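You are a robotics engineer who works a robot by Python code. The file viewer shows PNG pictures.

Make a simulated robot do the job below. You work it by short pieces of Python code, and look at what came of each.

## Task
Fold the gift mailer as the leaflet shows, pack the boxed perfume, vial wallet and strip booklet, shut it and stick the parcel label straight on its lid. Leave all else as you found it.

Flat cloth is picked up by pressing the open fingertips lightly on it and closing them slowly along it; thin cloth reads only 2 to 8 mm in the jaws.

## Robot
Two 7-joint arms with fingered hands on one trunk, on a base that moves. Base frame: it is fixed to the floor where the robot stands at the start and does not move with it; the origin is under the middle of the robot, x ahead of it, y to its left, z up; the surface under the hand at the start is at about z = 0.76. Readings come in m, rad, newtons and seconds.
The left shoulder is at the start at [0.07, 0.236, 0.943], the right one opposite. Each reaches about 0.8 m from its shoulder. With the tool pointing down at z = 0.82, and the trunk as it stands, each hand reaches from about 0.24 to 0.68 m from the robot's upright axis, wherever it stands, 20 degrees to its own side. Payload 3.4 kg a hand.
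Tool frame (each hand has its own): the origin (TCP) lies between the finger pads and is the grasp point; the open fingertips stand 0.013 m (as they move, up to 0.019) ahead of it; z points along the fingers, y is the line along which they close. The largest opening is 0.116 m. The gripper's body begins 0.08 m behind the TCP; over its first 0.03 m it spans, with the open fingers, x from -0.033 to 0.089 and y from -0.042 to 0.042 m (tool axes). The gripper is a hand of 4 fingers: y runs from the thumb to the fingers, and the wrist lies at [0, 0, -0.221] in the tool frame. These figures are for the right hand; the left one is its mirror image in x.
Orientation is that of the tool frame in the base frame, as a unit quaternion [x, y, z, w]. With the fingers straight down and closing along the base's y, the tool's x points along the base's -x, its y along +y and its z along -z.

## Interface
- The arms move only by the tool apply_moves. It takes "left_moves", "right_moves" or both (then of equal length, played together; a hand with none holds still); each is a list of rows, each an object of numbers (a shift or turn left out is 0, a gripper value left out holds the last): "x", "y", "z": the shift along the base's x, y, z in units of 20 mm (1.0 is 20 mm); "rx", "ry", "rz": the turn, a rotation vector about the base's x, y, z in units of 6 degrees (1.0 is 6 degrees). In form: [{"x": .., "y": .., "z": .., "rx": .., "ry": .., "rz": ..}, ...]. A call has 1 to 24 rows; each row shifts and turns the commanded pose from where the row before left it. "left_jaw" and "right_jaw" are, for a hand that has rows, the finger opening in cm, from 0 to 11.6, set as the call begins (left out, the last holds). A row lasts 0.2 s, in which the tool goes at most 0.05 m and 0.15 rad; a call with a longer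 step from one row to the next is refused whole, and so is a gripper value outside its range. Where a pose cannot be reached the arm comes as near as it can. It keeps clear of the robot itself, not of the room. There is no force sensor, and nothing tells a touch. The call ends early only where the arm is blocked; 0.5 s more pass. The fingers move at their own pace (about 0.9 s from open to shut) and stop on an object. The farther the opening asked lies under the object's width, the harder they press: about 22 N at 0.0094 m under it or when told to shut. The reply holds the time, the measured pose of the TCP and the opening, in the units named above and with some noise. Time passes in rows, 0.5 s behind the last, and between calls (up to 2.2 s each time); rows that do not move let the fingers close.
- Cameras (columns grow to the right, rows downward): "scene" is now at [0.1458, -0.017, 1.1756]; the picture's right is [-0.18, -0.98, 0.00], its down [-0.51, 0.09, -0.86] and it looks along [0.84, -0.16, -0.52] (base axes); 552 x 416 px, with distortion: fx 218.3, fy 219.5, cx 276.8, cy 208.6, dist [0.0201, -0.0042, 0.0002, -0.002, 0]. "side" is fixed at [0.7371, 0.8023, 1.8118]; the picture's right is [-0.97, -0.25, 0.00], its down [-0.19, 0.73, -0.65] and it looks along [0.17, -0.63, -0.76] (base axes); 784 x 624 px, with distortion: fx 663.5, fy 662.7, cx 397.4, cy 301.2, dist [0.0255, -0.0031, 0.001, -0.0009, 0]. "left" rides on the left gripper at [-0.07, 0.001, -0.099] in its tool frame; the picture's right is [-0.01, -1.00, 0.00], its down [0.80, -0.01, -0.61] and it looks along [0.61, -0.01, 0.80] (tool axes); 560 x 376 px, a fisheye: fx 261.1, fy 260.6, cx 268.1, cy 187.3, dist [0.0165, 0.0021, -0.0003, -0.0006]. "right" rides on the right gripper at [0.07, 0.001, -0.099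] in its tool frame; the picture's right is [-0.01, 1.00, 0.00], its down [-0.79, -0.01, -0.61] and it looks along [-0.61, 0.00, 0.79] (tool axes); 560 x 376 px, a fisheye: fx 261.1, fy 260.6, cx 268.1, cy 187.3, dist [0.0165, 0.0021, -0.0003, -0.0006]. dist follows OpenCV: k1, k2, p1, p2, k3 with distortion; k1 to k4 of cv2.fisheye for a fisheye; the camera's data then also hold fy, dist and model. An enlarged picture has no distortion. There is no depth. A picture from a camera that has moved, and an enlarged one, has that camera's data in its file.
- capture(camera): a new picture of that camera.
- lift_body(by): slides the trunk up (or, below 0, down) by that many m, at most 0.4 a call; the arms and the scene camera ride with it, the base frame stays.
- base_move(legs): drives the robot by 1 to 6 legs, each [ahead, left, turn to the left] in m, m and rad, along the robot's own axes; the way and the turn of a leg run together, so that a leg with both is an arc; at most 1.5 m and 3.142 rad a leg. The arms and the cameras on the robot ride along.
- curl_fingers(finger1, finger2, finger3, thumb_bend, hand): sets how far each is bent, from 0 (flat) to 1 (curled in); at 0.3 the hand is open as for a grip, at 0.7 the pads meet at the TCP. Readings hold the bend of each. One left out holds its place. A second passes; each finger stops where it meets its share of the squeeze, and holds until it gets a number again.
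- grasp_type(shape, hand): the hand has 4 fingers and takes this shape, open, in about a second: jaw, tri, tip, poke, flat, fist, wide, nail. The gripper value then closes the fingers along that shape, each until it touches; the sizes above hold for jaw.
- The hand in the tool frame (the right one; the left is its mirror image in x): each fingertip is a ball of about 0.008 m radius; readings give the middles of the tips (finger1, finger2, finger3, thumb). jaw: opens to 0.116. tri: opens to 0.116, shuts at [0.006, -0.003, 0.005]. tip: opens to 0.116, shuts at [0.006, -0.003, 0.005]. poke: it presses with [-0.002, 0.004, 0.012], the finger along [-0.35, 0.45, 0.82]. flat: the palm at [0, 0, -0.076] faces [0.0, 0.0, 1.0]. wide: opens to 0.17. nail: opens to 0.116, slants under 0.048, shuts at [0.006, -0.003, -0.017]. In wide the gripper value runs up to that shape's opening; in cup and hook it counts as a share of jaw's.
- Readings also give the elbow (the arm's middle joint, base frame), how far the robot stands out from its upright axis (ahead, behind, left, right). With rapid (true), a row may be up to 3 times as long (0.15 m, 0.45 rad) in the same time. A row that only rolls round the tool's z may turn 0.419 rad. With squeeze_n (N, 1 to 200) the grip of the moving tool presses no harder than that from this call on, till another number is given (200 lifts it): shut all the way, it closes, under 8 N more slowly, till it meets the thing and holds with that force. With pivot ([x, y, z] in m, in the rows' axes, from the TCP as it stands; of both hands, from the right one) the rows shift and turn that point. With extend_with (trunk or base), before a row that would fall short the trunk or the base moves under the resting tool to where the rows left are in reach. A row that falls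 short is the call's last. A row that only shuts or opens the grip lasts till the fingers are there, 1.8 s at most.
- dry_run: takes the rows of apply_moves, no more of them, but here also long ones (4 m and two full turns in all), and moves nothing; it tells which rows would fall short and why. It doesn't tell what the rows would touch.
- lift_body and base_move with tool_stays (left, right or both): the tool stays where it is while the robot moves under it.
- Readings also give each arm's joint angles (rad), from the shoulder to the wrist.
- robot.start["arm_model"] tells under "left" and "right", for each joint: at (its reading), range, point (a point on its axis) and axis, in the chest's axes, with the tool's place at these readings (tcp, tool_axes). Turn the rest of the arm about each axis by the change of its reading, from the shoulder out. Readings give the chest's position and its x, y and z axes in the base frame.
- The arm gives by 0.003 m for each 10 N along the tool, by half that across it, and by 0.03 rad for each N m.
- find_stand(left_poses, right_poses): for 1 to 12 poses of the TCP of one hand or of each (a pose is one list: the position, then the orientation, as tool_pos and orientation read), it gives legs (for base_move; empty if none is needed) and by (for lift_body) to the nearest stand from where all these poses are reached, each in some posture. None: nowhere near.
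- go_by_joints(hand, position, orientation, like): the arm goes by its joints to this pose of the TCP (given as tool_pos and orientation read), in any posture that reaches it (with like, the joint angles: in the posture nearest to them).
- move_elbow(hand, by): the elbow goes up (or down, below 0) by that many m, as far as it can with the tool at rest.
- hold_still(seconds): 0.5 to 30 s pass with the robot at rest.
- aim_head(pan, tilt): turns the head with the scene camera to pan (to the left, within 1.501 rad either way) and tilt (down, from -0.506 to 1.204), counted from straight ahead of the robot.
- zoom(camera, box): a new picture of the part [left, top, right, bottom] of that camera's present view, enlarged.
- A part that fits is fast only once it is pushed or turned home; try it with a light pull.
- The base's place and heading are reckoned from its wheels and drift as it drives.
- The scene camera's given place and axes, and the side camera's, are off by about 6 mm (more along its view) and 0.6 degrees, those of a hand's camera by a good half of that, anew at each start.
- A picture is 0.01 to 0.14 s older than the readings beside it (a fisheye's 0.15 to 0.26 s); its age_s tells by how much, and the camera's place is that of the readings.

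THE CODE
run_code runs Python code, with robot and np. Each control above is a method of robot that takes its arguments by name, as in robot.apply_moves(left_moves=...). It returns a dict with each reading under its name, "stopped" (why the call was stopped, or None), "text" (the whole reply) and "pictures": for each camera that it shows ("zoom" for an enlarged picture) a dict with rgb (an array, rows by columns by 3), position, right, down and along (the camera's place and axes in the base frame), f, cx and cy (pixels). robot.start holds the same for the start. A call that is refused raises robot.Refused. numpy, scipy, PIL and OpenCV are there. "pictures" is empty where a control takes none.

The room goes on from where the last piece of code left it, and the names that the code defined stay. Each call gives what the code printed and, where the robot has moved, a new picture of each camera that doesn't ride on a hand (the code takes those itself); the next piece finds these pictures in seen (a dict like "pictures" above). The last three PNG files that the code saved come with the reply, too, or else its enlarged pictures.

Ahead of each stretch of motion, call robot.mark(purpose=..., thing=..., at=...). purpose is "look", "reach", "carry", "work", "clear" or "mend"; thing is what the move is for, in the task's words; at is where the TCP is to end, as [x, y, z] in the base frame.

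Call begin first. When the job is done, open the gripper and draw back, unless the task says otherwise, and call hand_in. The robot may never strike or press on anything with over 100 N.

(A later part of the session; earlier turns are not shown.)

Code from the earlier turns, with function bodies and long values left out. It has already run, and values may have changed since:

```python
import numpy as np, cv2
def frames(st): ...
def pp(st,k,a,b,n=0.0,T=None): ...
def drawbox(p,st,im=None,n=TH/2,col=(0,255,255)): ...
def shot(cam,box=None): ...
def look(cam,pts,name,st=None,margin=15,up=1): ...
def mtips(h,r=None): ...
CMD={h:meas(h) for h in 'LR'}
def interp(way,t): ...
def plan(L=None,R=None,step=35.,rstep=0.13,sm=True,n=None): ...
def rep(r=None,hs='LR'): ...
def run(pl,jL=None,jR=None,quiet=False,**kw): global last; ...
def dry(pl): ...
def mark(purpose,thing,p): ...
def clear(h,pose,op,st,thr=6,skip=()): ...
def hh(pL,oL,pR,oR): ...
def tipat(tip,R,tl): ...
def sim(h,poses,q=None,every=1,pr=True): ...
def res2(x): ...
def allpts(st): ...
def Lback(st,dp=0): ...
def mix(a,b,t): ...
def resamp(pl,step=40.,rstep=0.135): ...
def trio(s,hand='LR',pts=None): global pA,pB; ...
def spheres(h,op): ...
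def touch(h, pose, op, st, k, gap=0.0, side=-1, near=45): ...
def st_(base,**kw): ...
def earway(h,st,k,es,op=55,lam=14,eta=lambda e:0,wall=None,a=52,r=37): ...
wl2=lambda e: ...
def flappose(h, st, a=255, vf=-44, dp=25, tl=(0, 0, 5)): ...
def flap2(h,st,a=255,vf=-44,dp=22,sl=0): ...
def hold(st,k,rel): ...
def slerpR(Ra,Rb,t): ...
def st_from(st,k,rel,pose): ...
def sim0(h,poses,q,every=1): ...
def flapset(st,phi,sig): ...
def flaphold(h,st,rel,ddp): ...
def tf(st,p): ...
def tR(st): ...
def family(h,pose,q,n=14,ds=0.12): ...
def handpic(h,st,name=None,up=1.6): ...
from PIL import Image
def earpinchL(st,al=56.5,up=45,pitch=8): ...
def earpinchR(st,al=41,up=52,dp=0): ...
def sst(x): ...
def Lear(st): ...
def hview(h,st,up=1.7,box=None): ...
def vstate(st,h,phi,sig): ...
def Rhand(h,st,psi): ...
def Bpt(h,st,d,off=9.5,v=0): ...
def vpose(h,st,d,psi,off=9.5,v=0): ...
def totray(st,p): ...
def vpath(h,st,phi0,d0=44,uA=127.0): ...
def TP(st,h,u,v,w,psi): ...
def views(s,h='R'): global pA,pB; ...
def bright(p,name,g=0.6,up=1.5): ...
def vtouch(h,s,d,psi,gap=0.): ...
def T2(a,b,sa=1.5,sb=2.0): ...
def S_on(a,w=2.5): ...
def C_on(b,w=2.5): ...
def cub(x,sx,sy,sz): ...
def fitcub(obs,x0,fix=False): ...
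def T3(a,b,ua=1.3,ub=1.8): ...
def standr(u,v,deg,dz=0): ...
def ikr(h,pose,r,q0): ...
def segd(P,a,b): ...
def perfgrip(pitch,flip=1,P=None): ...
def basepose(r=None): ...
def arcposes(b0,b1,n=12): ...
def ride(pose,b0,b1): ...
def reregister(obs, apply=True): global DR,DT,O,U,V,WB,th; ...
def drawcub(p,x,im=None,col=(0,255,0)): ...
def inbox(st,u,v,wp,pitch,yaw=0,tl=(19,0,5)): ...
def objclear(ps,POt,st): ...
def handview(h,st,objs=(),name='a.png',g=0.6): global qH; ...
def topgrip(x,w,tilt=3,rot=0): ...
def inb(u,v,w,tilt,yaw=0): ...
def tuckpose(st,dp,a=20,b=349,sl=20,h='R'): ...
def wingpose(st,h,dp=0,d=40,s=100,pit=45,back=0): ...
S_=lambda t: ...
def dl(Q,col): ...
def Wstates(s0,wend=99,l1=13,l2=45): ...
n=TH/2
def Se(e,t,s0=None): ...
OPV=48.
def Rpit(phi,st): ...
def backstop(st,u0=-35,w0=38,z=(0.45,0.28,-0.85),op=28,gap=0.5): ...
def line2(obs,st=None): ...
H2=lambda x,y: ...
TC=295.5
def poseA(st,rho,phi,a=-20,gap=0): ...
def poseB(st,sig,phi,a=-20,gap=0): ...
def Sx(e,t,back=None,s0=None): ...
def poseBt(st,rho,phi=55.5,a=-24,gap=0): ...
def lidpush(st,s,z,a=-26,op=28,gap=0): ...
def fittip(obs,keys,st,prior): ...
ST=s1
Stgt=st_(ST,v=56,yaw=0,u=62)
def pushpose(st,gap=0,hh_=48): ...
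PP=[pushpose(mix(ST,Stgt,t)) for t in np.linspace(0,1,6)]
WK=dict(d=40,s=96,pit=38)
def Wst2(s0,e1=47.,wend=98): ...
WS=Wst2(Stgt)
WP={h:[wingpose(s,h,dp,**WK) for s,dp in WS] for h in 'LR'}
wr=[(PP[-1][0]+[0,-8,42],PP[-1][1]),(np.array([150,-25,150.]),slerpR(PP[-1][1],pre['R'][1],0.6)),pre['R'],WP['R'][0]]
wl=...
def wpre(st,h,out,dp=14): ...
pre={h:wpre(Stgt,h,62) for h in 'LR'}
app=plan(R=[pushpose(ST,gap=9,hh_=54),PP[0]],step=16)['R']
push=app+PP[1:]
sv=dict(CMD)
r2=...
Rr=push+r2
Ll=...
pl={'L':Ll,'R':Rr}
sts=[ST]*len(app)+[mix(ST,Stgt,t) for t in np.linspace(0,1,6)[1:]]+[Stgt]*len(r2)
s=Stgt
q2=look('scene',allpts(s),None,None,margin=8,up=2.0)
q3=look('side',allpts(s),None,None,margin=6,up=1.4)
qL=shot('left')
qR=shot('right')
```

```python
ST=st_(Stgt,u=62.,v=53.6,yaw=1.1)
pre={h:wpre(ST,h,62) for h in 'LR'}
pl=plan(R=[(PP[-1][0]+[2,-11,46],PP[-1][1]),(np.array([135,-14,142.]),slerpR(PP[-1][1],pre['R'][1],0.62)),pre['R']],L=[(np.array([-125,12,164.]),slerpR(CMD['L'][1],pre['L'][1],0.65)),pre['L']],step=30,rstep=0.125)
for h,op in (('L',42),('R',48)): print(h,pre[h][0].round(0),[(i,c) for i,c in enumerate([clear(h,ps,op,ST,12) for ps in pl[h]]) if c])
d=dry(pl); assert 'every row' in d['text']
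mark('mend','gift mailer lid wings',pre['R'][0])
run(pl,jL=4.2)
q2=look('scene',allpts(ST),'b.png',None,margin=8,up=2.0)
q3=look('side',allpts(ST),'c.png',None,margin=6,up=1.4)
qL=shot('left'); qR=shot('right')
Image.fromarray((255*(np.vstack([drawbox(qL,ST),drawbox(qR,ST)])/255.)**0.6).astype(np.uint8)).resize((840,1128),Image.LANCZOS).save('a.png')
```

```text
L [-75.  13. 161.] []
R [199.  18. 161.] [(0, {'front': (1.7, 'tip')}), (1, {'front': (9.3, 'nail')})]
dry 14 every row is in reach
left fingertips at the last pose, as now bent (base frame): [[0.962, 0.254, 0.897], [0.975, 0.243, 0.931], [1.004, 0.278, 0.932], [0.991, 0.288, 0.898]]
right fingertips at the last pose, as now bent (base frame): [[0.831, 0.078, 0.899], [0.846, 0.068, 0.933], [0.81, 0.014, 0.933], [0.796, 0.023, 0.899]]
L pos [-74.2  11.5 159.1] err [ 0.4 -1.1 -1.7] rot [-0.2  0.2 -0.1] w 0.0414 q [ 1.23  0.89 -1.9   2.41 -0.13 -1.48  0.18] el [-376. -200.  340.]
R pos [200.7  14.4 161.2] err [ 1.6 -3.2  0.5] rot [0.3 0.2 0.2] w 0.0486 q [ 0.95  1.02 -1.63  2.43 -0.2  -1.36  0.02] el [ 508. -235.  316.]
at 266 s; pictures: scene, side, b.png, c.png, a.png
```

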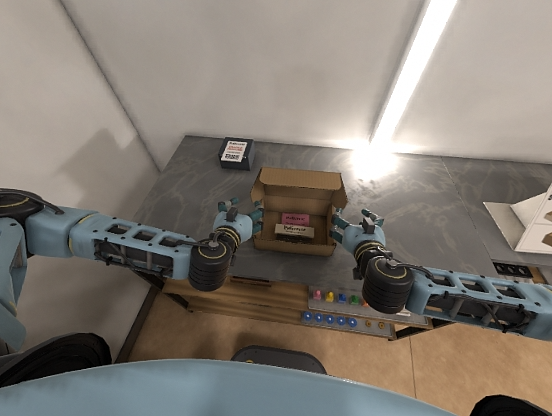

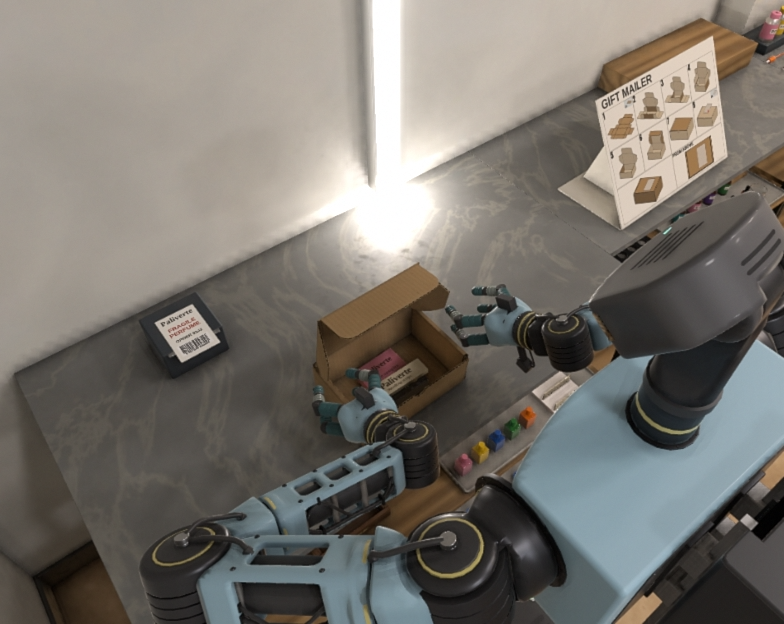

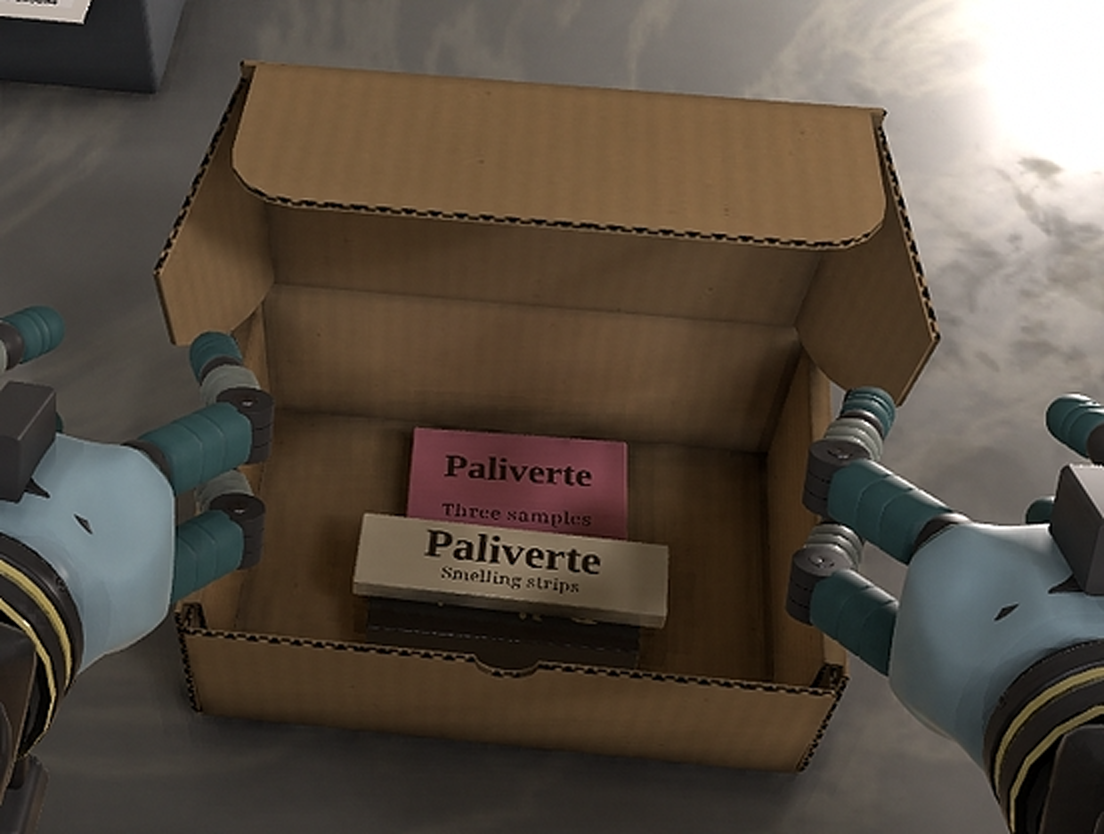

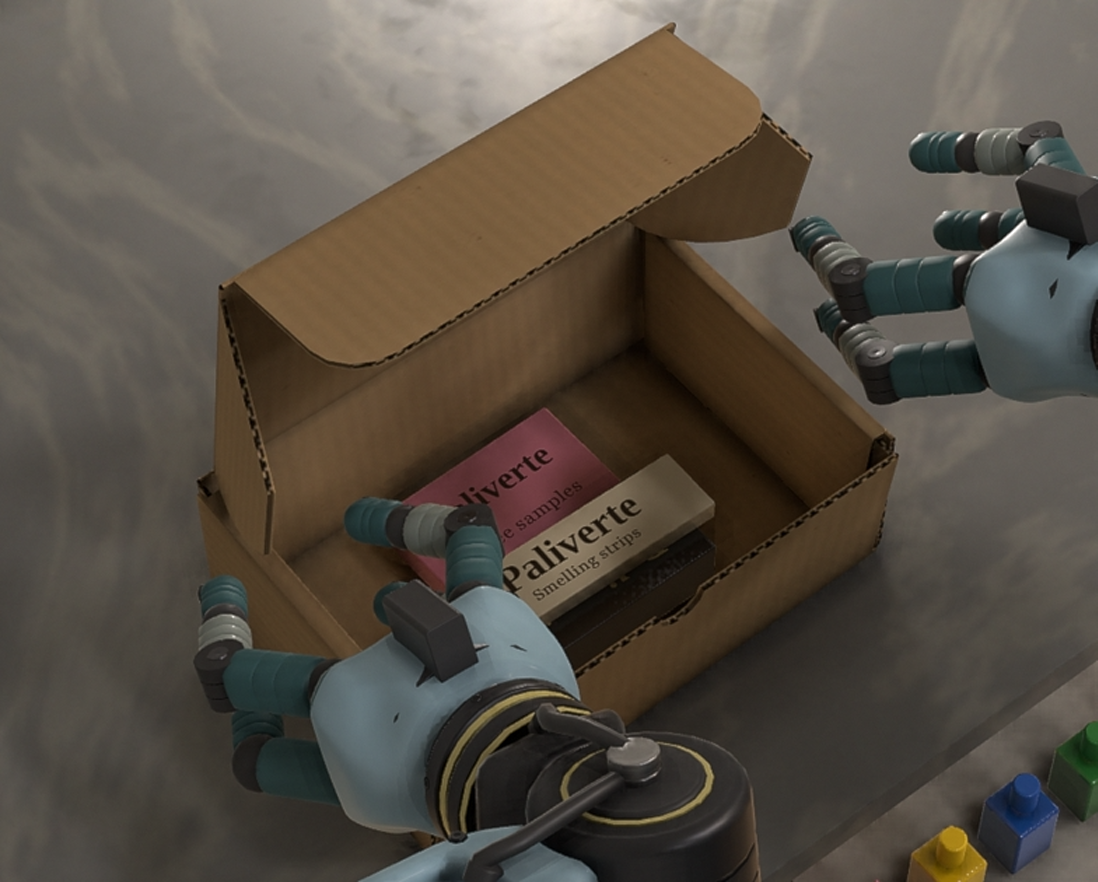

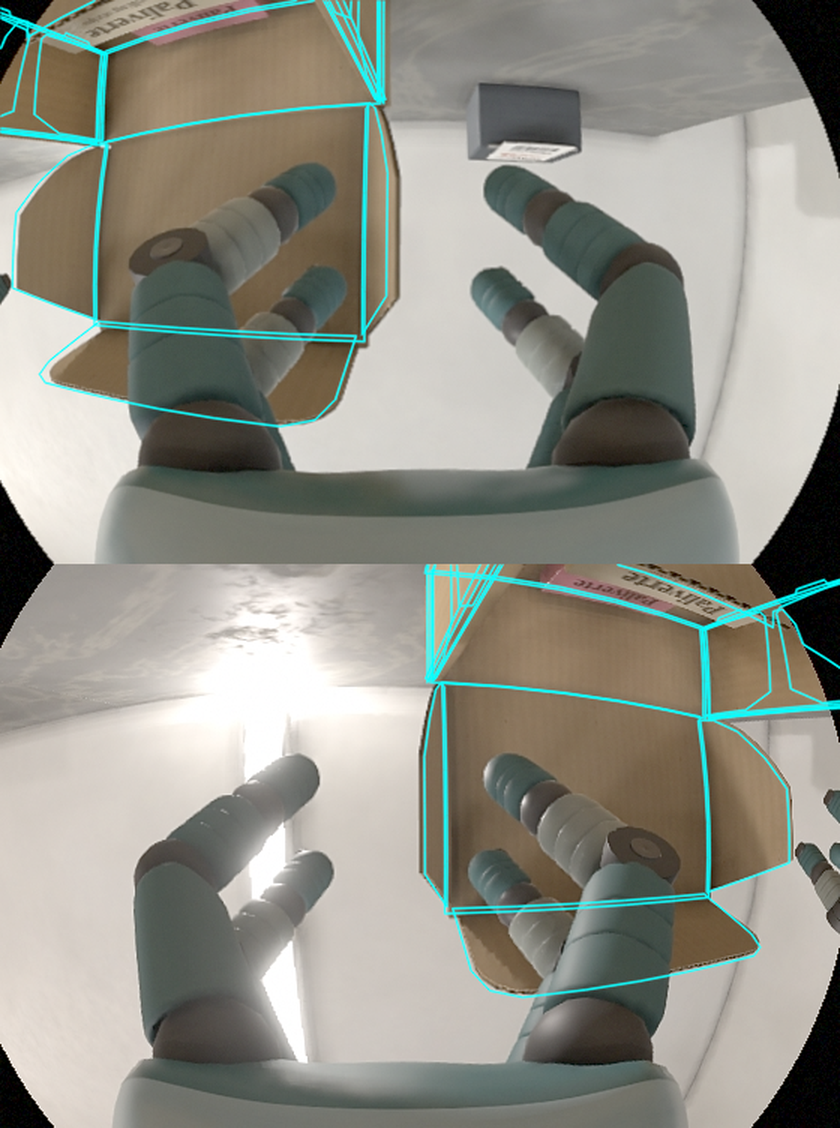

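```python
obs=[(q3,(222,288),'lid',-106,297,0),(q3,(672,25),'lid',106,297,0),(q3,(269,492),'wL',-175,269,0),(q3,(268,553),'wL',-175,219,0),(q3,(810,157),'wR',175,269,0),(q3,(789,226),'wR',175,219,0),
(q3,(199,482),'back',-113.5,154,0),(q3,(896,456),'front',113.5,-152.5,0),(q3,(879,548),'base',117,-75.5,-n),(q3,(686,613),'front',0,-141.5,0),
(q2,(244,64),'lid',-106,297,0),(q2,(884,112),'lid',106,297,0),(q2,(156,274),'wL',-175,269,0),(q2,(175,345),'wL',-175,219,0),(q2,(938,338),'wR',175,269,0),(q2,(899,404),'wR',175,219,0),
(q2,(182,632),'front',-113.5,-152.5,0),(q2,(838,692),'front',113.5,-152.5,0),(q2,(198,712),'base',-117,-75.5,-n),(q2,(801,771),'base',117,-75.5,-n),(q2,(506,671),'front',0,-141.5,0),(q2,(290,203),'tuck',-81,372.5,0),(q2,(825,245),'tuck',81,372.5,0)]
ST=fittip(obs,['u','v','yaw','front','back','lid','wL','wR','tuck'],ST,np.array([.01,.01,.01,.2,.1,.01,.01,.01,.01]))
WS=Wst2(ST); WS[0]=(st_(ST),12)
WP={h:[wingpose(s,h,dp,**WK) for s,dp in WS] for h in 'LR'}
pl=plan(L=[WP['L'][0]],R=[WP['R'][0]],step=22)
for h,op in (('L',42),('R',48)): print(h,WP[h][0][0].round(1),[(i,c) for i,c in enumerate([clear(h,ps,op,ST,14) for ps in pl[h]]) if c])
d=dry({h:pl[h]+WP[h][1:] for h in 'LR'}); assert 'every row' in d['text']
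mark('mend','gift mailer lid wings',WP['R'][3][0])
run(pl)
run({h:[CMD[h]] for h in 'LR'},jL=0,jR=0)
run(resamp({h:WP[h][1:4] for h in 'LR'},step=9,rstep=0.1))
s=st_(WS[3][0],wL=92,wR=92)
trio(s,'LR')
qL=shot('left'); qR=shot('right')
Image.fromarray((255*(np.vstack([qL['rgb'],qR['rgb']])/255.)**0.6).astype(np.uint8)).resize((1120,1504),Image.LANCZOS).save('b.png')
for h in 'LR': print(h,[totray(ST,t).round(1) for t in mtips(h)])
```

```text
{'u': 61.1, 'v': 53.6, 'yaw': 1.4, 'front': 84.7, 'back': 86.7, 'lid': 13.9, 'wL': 71.2, 'wR': 71.9, 'tuck': 66.6} res [-0.6  0.9  0.9  0.2  1.  -0.1 -0.1 -0.2  0.4  0.  -0.1 -0.7  0.2 -0.1  0.4 -0.6 -1.   0.1 -3.3  1.7 -0.6  0.5  0.6  0.3  0.1 -0.9 -0.3 -1.  -0.3 -0.8 -0.4
 -0.2  1.7 -0.3  0.1  0.1 -0.3  0.3  0.4  0.2  0.3  0.9 -1.6  0.   1.7  0.3]
L [-58.8  71.4 172. ] [(2, {'tuck': (12.5, 'fing')})]
R [179.4  76.9 172. ] [(2, {'tuck': (12.1, 'fing')})]
dry 11 every row is in reach
left fingertips at the last pose, as now bent (base frame): [[0.959, 0.2, 0.864], [0.958, 0.204, 0.901], [0.99, 0.252, 0.899], [0.992, 0.249, 0.861]]
right fingertips at the last pose, as now bent (base frame): [[0.878, 0.09, 0.865], [0.874, 0.09, 0.903], [0.835, 0.04, 0.901], [0.839, 0.039, 0.863]]
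L pos [-59.6  69.  171.3] err [-0.9 -2.4 -0.7] rot [-0.2  0.2  0. ] w 0.0414 q [ 1.29  0.84 -1.81  2.24  0.01 -1.31  0.09] el [-364. -183.  355.]
R pos [180.6  76.5 173.4] err [ 1.2 -0.4  1.4] rot [0.2 0.2 0.1] w 0.0486 q [ 1.03  0.92 -1.54  2.25 -0.04 -1.23 -0.08] el [ 490. -209.  320.]
L pos [-59.2  69.3 171.2] err [-0.5 -2.1 -0.8] rot [-0.2  0.1 -0.3] w 0.0034 q [ 1.29  0.84 -1.81  2.24  0.01 -1.31  0.09] el [-364. -183.  355.]
R pos [178.7  75.6 173.9] err [-0.6 -1.3  1.9] rot [0.2 0.1 0.5] w 0.0045 q [ 1.04  0.92 -1.55  2.25 -0.04 -1.23 -0.08] el [ 490. -209.  320.]
L pos [-42.2  62.5 167.2] err [-2.8 -1.5 -0. ] rot [-0.5 -0.3  0.5] w 0.0036 q [ 1.22  0.65 -1.81  2.17 -0.07 -1.59  0.24] el [-327. -157.  329.]
R pos [162.5  70.  168.8] err [1.5 1.2 1.6] rot [ 0.2  0.3 -0.6] w 0.0043 q [ 0.99  0.74 -1.58  2.19 -0.18 -1.48  0.06] el [ 457. -188.  295.]
L [array([-99.4,   7.7, 148.2]), array([-97.9,  21.5, 183.3]), array([-110.9,   21.6,  182.9]), array([-111.2,    5.6,  148.8])]
R [array([ 94.7,   8.9, 150.7]), array([ 94.3,  24.9, 185.2]), array([107. ,  23.8, 184.8]), array([106.3,   9.3, 149.1])]
at 271 s; pictures: scene, side, a.png, c.png, b.png
```

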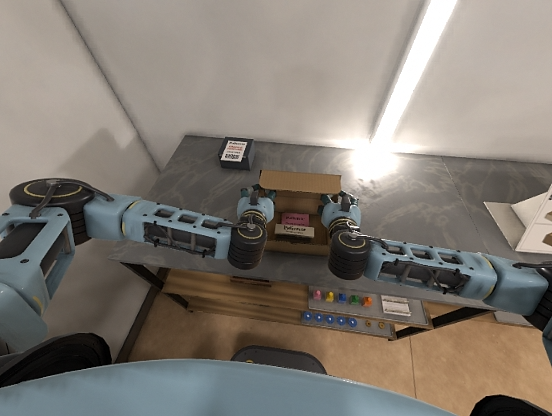

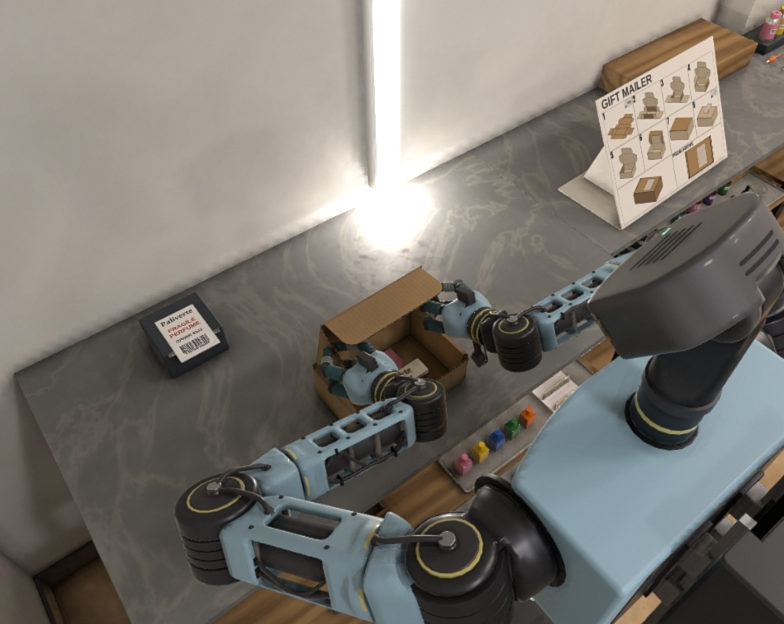

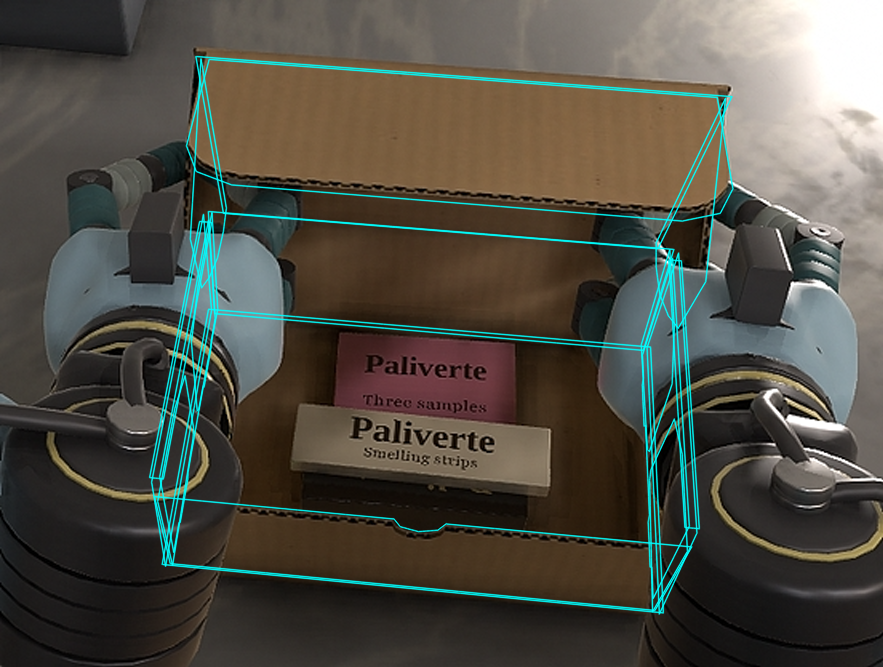

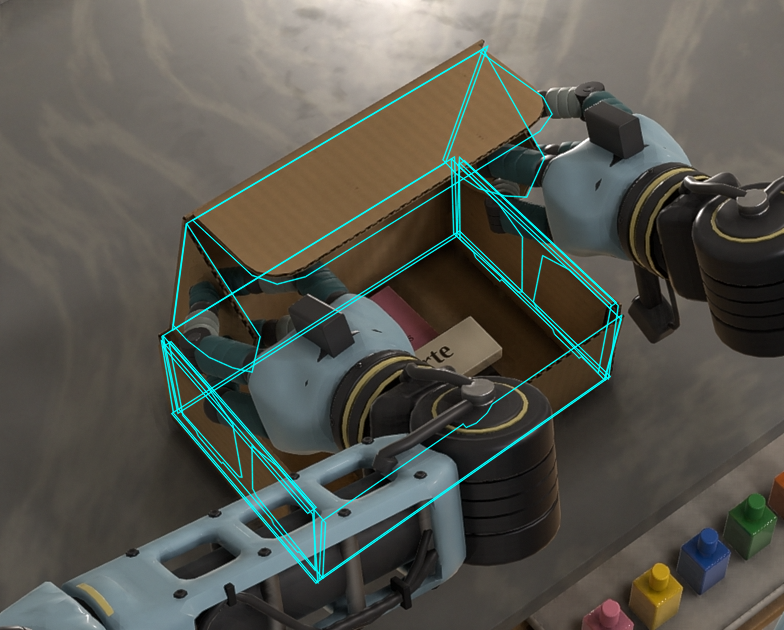

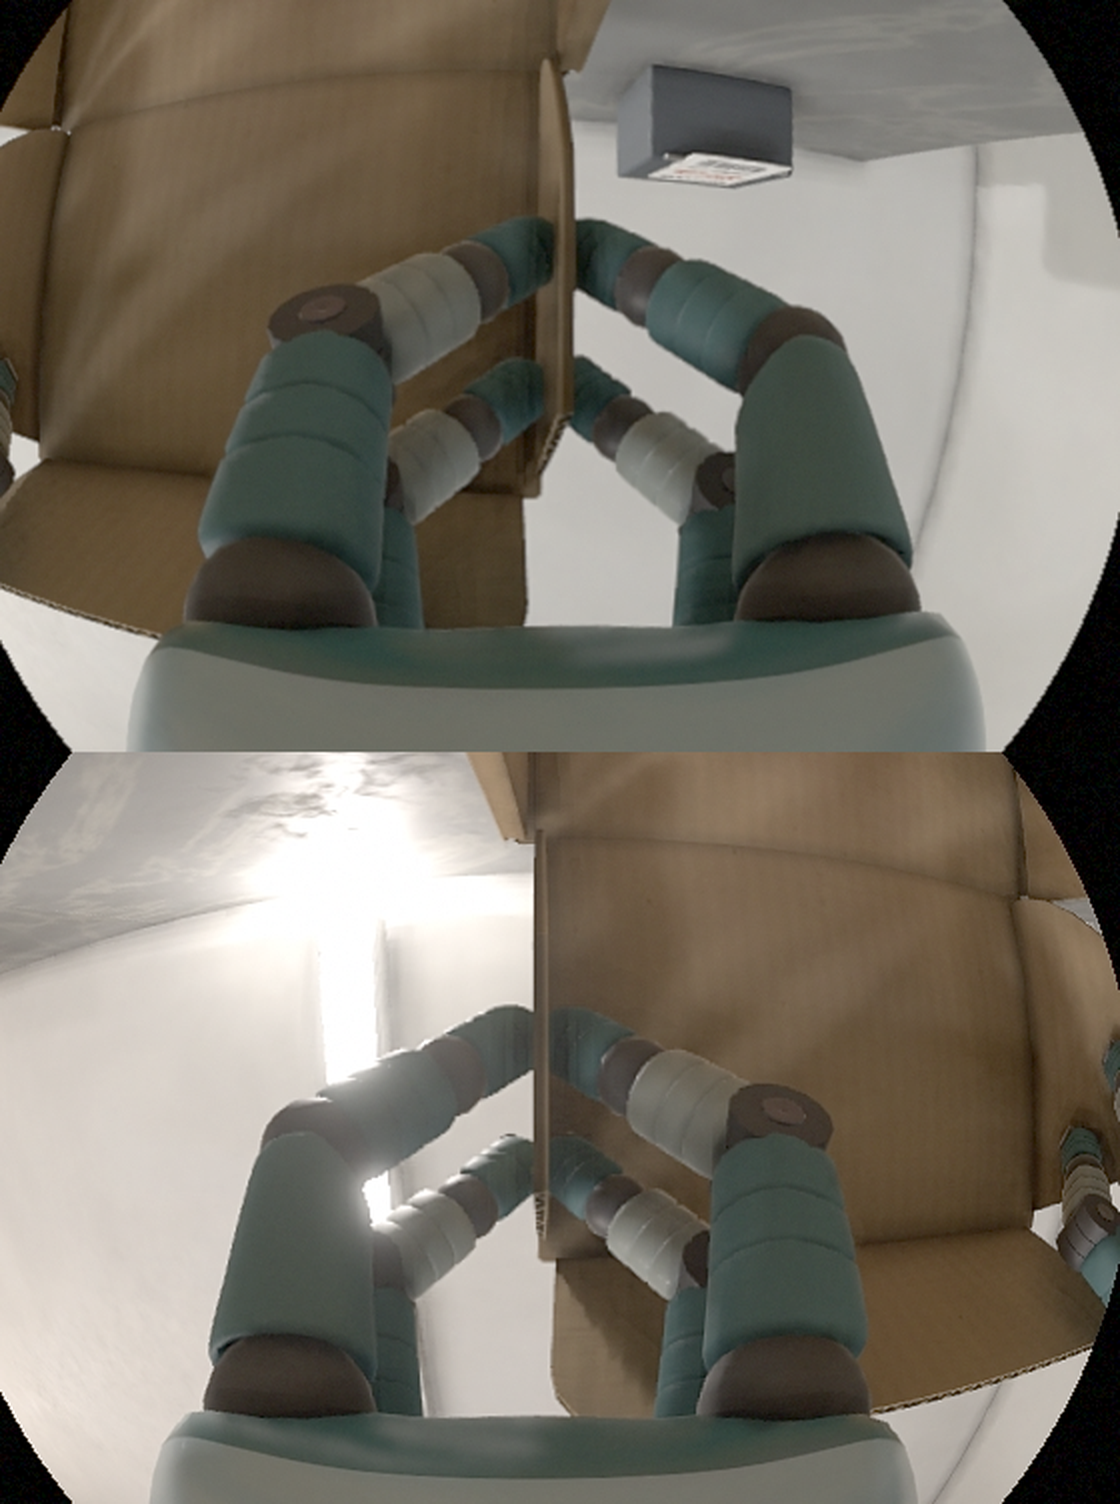

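```python
offL=np.array([3.0,1.0,0]); offR=np.array([0.3,-0.5,-0.5])
W2={'L':[(p+offL,R) for p,R in WP['L'][4:]],'R':[(p+offR,R) for p,R in WP['R'][4:]]}
W2['L']=[(mixp,R) for (mixp,R) in W2['L']]
first={h:(interp([WP[h][3],WP[h][4]],0.25)[0]+(offL if h=='L' else offR),interp([WP[h][3],WP[h][4]],0.25)[1]) for h in 'LR'}
pl={h:[first[h]]+W2[h] for h in 'LR'}
d=dry(pl); assert 'every row' in d['text']
mark('mend','gift mailer lid',W2['R'][-1][0])
run(pl)
s=st_(WS[-1][0],wL=92,wR=92)
q2=look('scene',allpts(s),None,None,margin=8,up=2.0)
q3=look('side',allpts(s),None,None,margin=6,up=1.4)
Image.fromarray(drawbox(q2,s)).save('b.png'); Image.fromarray(drawbox(q3,s)).save('c.png')
qL=shot('left'); qR=shot('right')
Image.fromarray((255*(np.vstack([drawbox(qL,s),drawbox(qR,s)])/255.)**0.6).astype(np.uint8)).resize((840,1128),Image.LANCZOS).save('a.png')
```

```text
dry 6 every row is in reach
left fingertips at the last pose, as now bent (base frame): [[0.972, 0.219, 0.862], [0.968, 0.221, 0.9], [0.976, 0.231, 0.9], [0.978, 0.231, 0.862]]
right fingertips at the last pose, as now bent (base frame): [[0.861, 0.072, 0.864], [0.858, 0.072, 0.902], [0.85, 0.062, 0.901], [0.853, 0.061, 0.863]]
L pos [-37.8  28.8 125.1] err [-2.2 -1.6 -0.1] rot [-0.2 -0.6  0.3] w 0.0028 q [ 0.95  0.49 -2.03  1.86 -0.81 -1.79  0.49] el [-290. -178.  258.]
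R pos [164.2  34.1 126.3] err [2.1 0.4 1.6] rot [ 0.2  0.5 -0.1] w 0.0043 q [ 0.8   0.63 -1.85  1.9  -0.98 -1.62  0.44] el [ 433. -211.  246.]
at 273 s; pictures: scene, side, b.png, c.png, a.png
```

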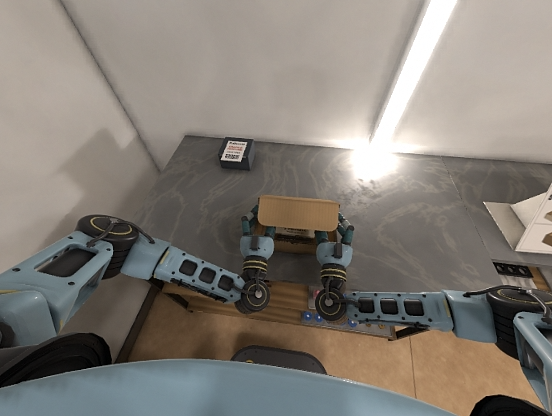

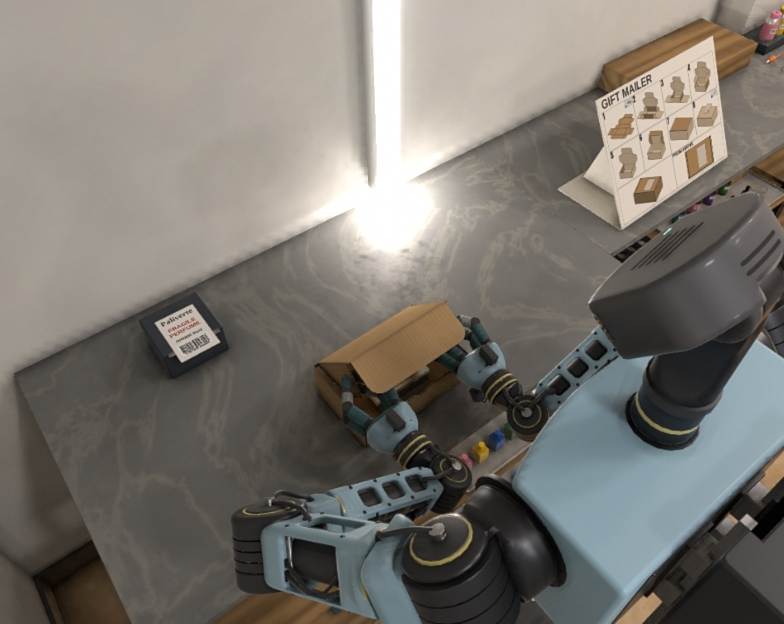

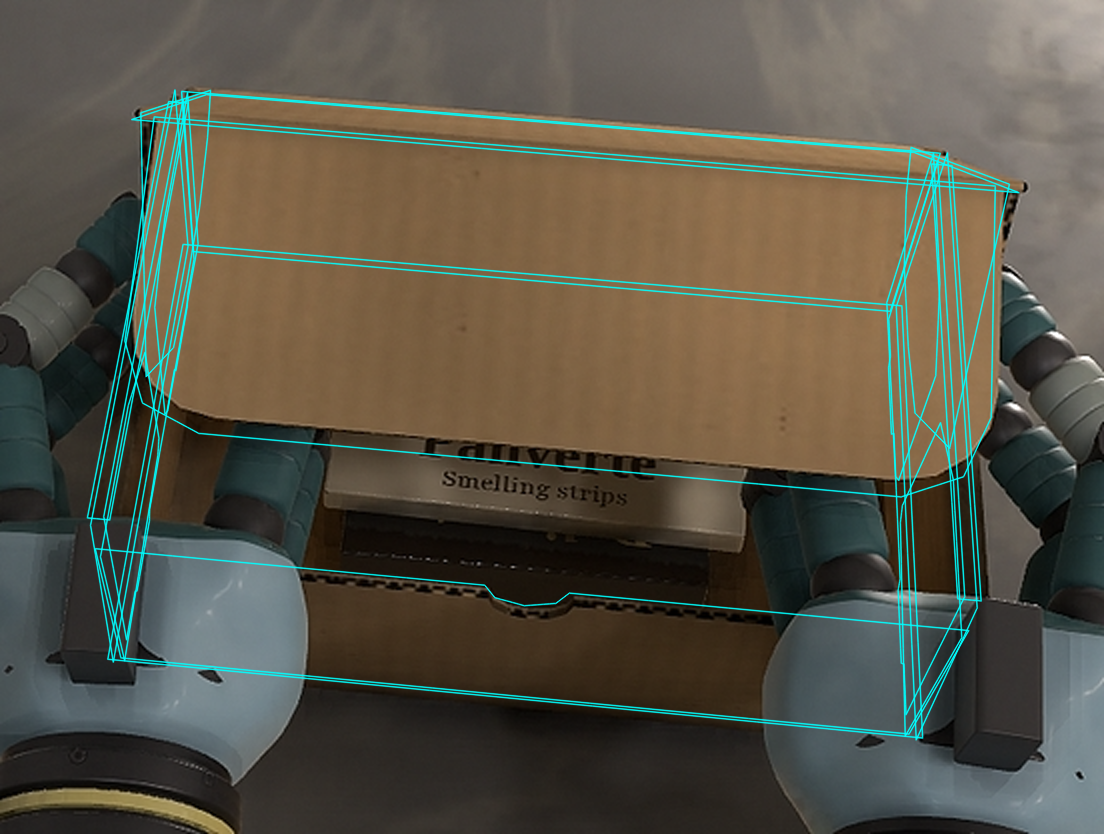

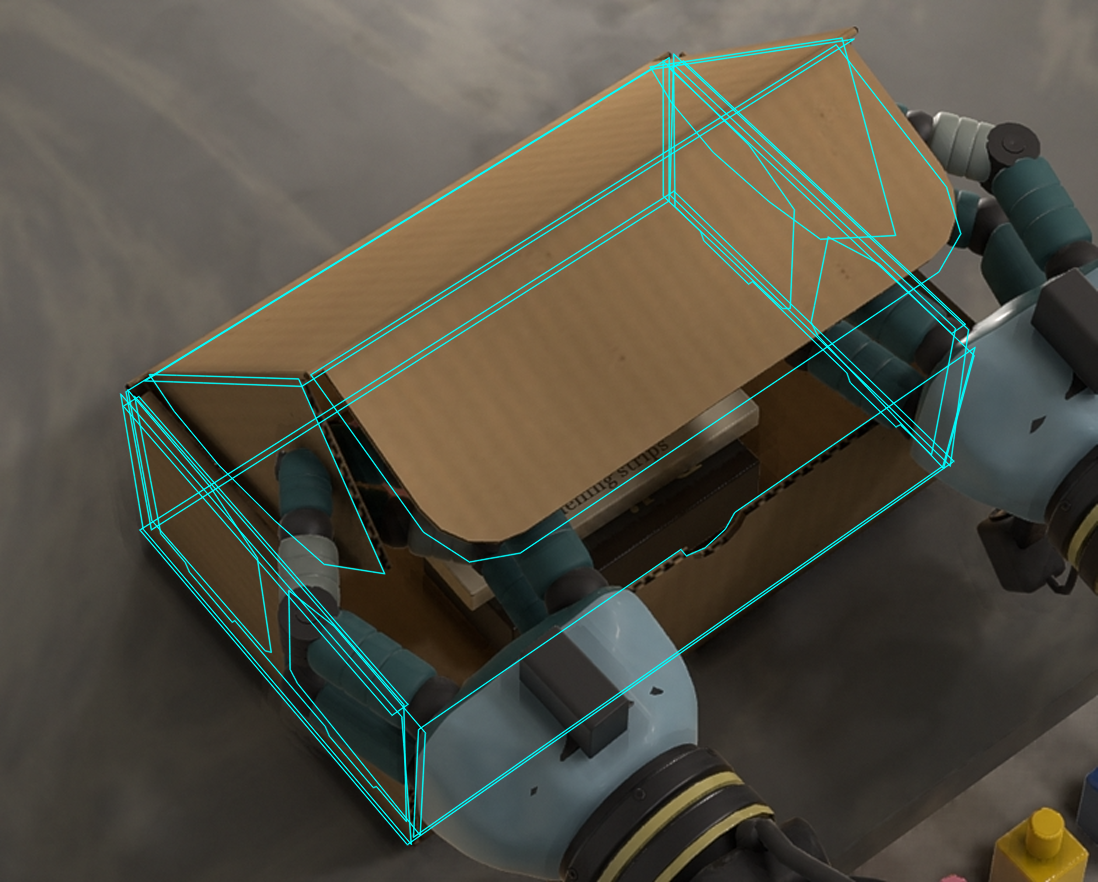

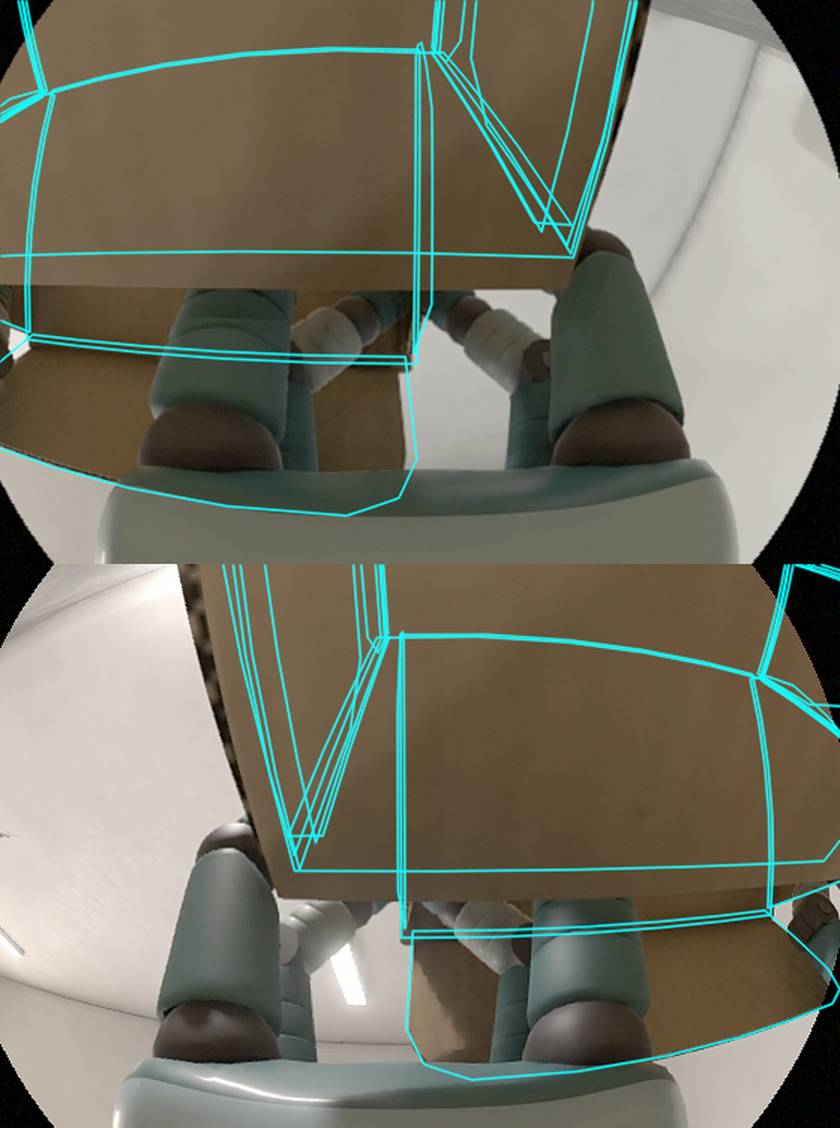

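```python
ST=st_(WS[-1][0],wL=91,wR=89,u=ST['u']+0.8,lid=WS[-1][0]['lid']-0.6)
print(180-ST['back']-ST['lid'],ST['tuck'],ST['back'])
OPV=60.
def poseV(st,rho,a=-8,gA=0,gB=0):
    Rl,tl=frames(st)['lid']; lo,hi=20,125
    for _ in range(22):
        m=(lo+hi)/2; ps=poseA(st,rho,m,a,gA); B=(ps[0]+ps[1]@[0,-OPV/2-7,5]-tl)@Rl
        if -B[2]>9.5+gB: lo=m
        else: hi=m
    return ps,m,TC-B[1]
e1=180-ST['back']-ST['lid']
VT=[(e1,ST['tuck'],50),(46,78,49),(44,90,48),(41.5,101,47),(38,109,46.3),(33.5,110,46),(28,110,46),(22.5,110,46)]
VS=[Sx(e,t) for e,t,r in VT]; VP=[]
for st,(e,t,r) in zip(VS,VT):
    ps,phi,sig=poseV(st,r); VP.append(ps); print(round(e),round(t),ps[0].round(0),'phi',round(phi),'sig',round(sig),clear('R',ps,OPV,st,9),totray(st,pp(st,'tuck',0,371,-1.5)).round(0)[1:])
V0=poseV(ST,50,gA=1.5,gB=0)[0]; Vpre=(V0[0]+[4,0,30],V0[1]); R0=CMD['R']
wr=[(R0[0]+[2,-56,4],R0[1]),(R0[0]+[78,-52,12],slerpR(R0[1],V0[1],0.1)),(np.array([240,45,190.]),slerpR(R0[1],V0[1],0.55)),(np.array([165,28,245.]),slerpR(R0[1],V0[1],0.92)),Vpre,V0]
pl=plan(R=wr,step=30,rstep=0.125)
print(len(pl['R']),[(i,c) for i,c in enumerate([clear('R',ps,OPV,ST,10) for ps in pl['R']]) if c]); Q=sim('R',pl['R']+VP,every=3)
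print(min(hh(CMD['L'],3,b,OPV)[0] for b in pl['R']))
d=dry(pl)
```

```text
47.6 66.64246295570827 88.5
48 67 [ 55.  22. 182.] phi 93 sig 24 {'lid': (-0.0, 'tip'), 'tuck': (-0.4, 'nail')} [-90. 164.]
46 78 [ 55.  23. 173.] phi 87 sig 30 {'lid': (-0.0, 'tip'), 'tuck': (0.0, 'tip')} [-86. 146.]
44 90 [ 55.  25. 162.] phi 83 sig 37 {'lid': (-0.0, 'tip'), 'tuck': (-0.0, 'tip')} [-78. 127.]
42 101 [ 54.  29. 152.] phi 81 sig 46 {'lid': (-0.0, 'tip'), 'tuck': (-0.0, 'tip')} [-68. 112.]
38 109 [ 54.  31. 141.] phi 78 sig 54 {'lid': (-0.0, 'tip'), 'tuck': (0.0, 'tip')} [-60.  99.]
34 110 [ 54.  27. 133.] phi 74 sig 55 {'lid': (-0.0, 'tip'), 'tuck': (0.0, 'tip')} [-60.  88.]
28 110 [ 55.  23. 123.] phi 69 sig 55 {'lid': (0.0, 'tip'), 'tuck': (0.0, 'tip')} [-59.  74.]
22 110 [ 55.  20. 112.] phi 63 sig 55 {'lid': (0.0, 'tip'), 'tuck': (0.0, 'tip')} [-58.  61.]
23 [(0, {'tuck': (5.8, 'fing')}), (1, {'tuck': (3.5, 'fing')}), (2, {'tuck': (5.5, 'tip')}), (22, {'lid': (-0.0, 'tip'), 'tuck': (1.1, 'nail')})]
0 [ 0.71  0.65 -1.83  1.95 -1.06 -1.64  0.38] m 0.37 el [ 436. -225.  235.] 
3 [ 0.68  1.07 -1.79  2.25 -1.06 -1.34  0.3 ] m 0.26 el [ 519. -278.  292.] 
6 [ 0.84  1.35 -1.67  2.41 -0.66 -0.87 -0.01] m 0.10 el [ 553. -309.  356.] 
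9 [ 1.11  1.41 -1.58  2.4   0.26 -0.63 -0.79] m 0.11 el [ 558. -308.  385.] 
12 [ 1.36  1.27 -1.52  2.27  1.08 -0.86 -1.5 ] m 0.25 el [ 545. -267.  395.] 
15 [ 1.5   1.01 -1.47  2.06  1.44 -1.24 -1.79] m 0.45 el [ 507. -202.  408.] 
18 [ 1.62  0.64 -1.52  1.76  1.63 -1.53 -1.93] m 0.47 el [ 431. -136.  430.] 
21 [ 1.63  0.27 -1.61  1.46  1.69 -1.58 -1.97] m 0.43 el [ 337. -102.  433.] 
24 [ 1.61  0.27 -1.69  1.54  1.57 -1.45 -1.88] m 0.55 el [ 335. -102.  425.] 
27 [ 1.59  0.29 -1.76  1.65  1.37 -1.34 -1.76] m 0.67 el [ 341. -103.  415.] 
30 [ 1.55  0.3  -1.88  1.86  0.97 -1.3  -1.44] m 0.65 el [ 346. -104.  402.] 
34.3
dry 23 every row is in reach
right fingertips at the last pose, as now bent (base frame): [[0.891, 0.149, 0.939], [0.914, 0.179, 0.938], [0.924, 0.172, 0.938], [0.901, 0.141, 0.937]]
at 273 s; pictures: scene, side
```

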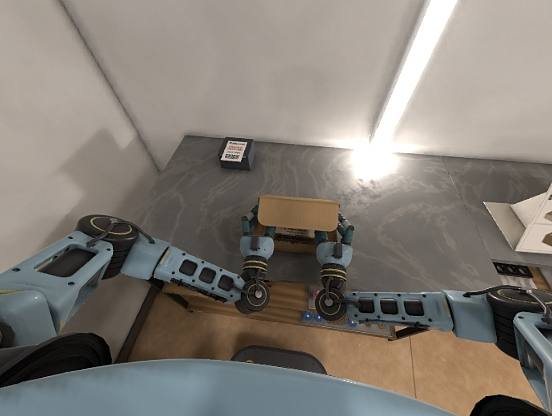

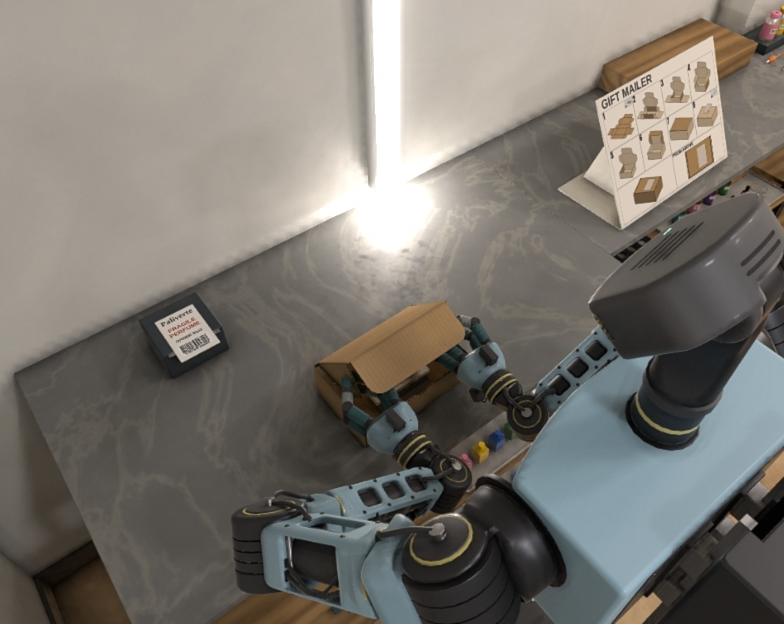

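```python
wr=[(R0[0]+[2,-56,-5],R0[1]),(R0[0]+[80,-52,3],slerpR(R0[1],V0[1],0.08)),(np.array([240,45,188.]),slerpR(R0[1],V0[1],0.55)),(np.array([165,28,240.]),slerpR(R0[1],V0[1],0.92)),(V0[0]+[8,0,30],V0[1]),(V0[0]+[0,0,10],V0[1])]
pl=plan(R=wr,step=31,rstep=0.13); pl['R']=[CMD['R']]+pl['R']
print(len(pl['R']),[(i,c) for i,c in enumerate([clear('R',ps,OPV,ST,10) for ps in pl['R']]) if c])
d=dry(pl); assert 'every row' in d['text']
mark('reach','gift mailer lid and tuck flap',V0[0])
run(pl,jR=6.0); rep(hs='L')
s=ST
q2=look('scene',allpts(s),None,None,margin=8,up=2.0)
q3=look('side',allpts(s),None,None,margin=6,up=1.4)
Image.fromarray(drawbox(q2,s)).save('b.png'); Image.fromarray(drawbox(q3,s)).save('c.png')
handview('R',s,name='a.png')
```

```text
23 [(22, {'lid': (6.7, 'tip')})]
dry 23 every row is in reach
right fingertips at the last pose, as now bent (base frame): [[0.891, 0.149, 0.949], [0.914, 0.179, 0.948], [0.924, 0.172, 0.947], [0.901, 0.141, 0.947]]
R pos [ 54.4  22.1 193. ] err [-0.2  0.1 -0.5] rot [ 0.1  0.  -0.4] w 0.0596 q [ 1.79  0.21 -1.85  1.44  1.88 -1.4  -1.99] el [ 322. -104.  467.]
L pos [-36.9  29.2 124.8] err [-1.3 -1.2 -0.4] rot [-0.2 -0.2 -0.2] w 0.0028 q [ 0.95  0.48 -2.03  1.86 -0.82 -1.79  0.48] el [-285. -176.  255.]
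at 280 s; pictures: scene, side, b.png, c.png, a.png
```

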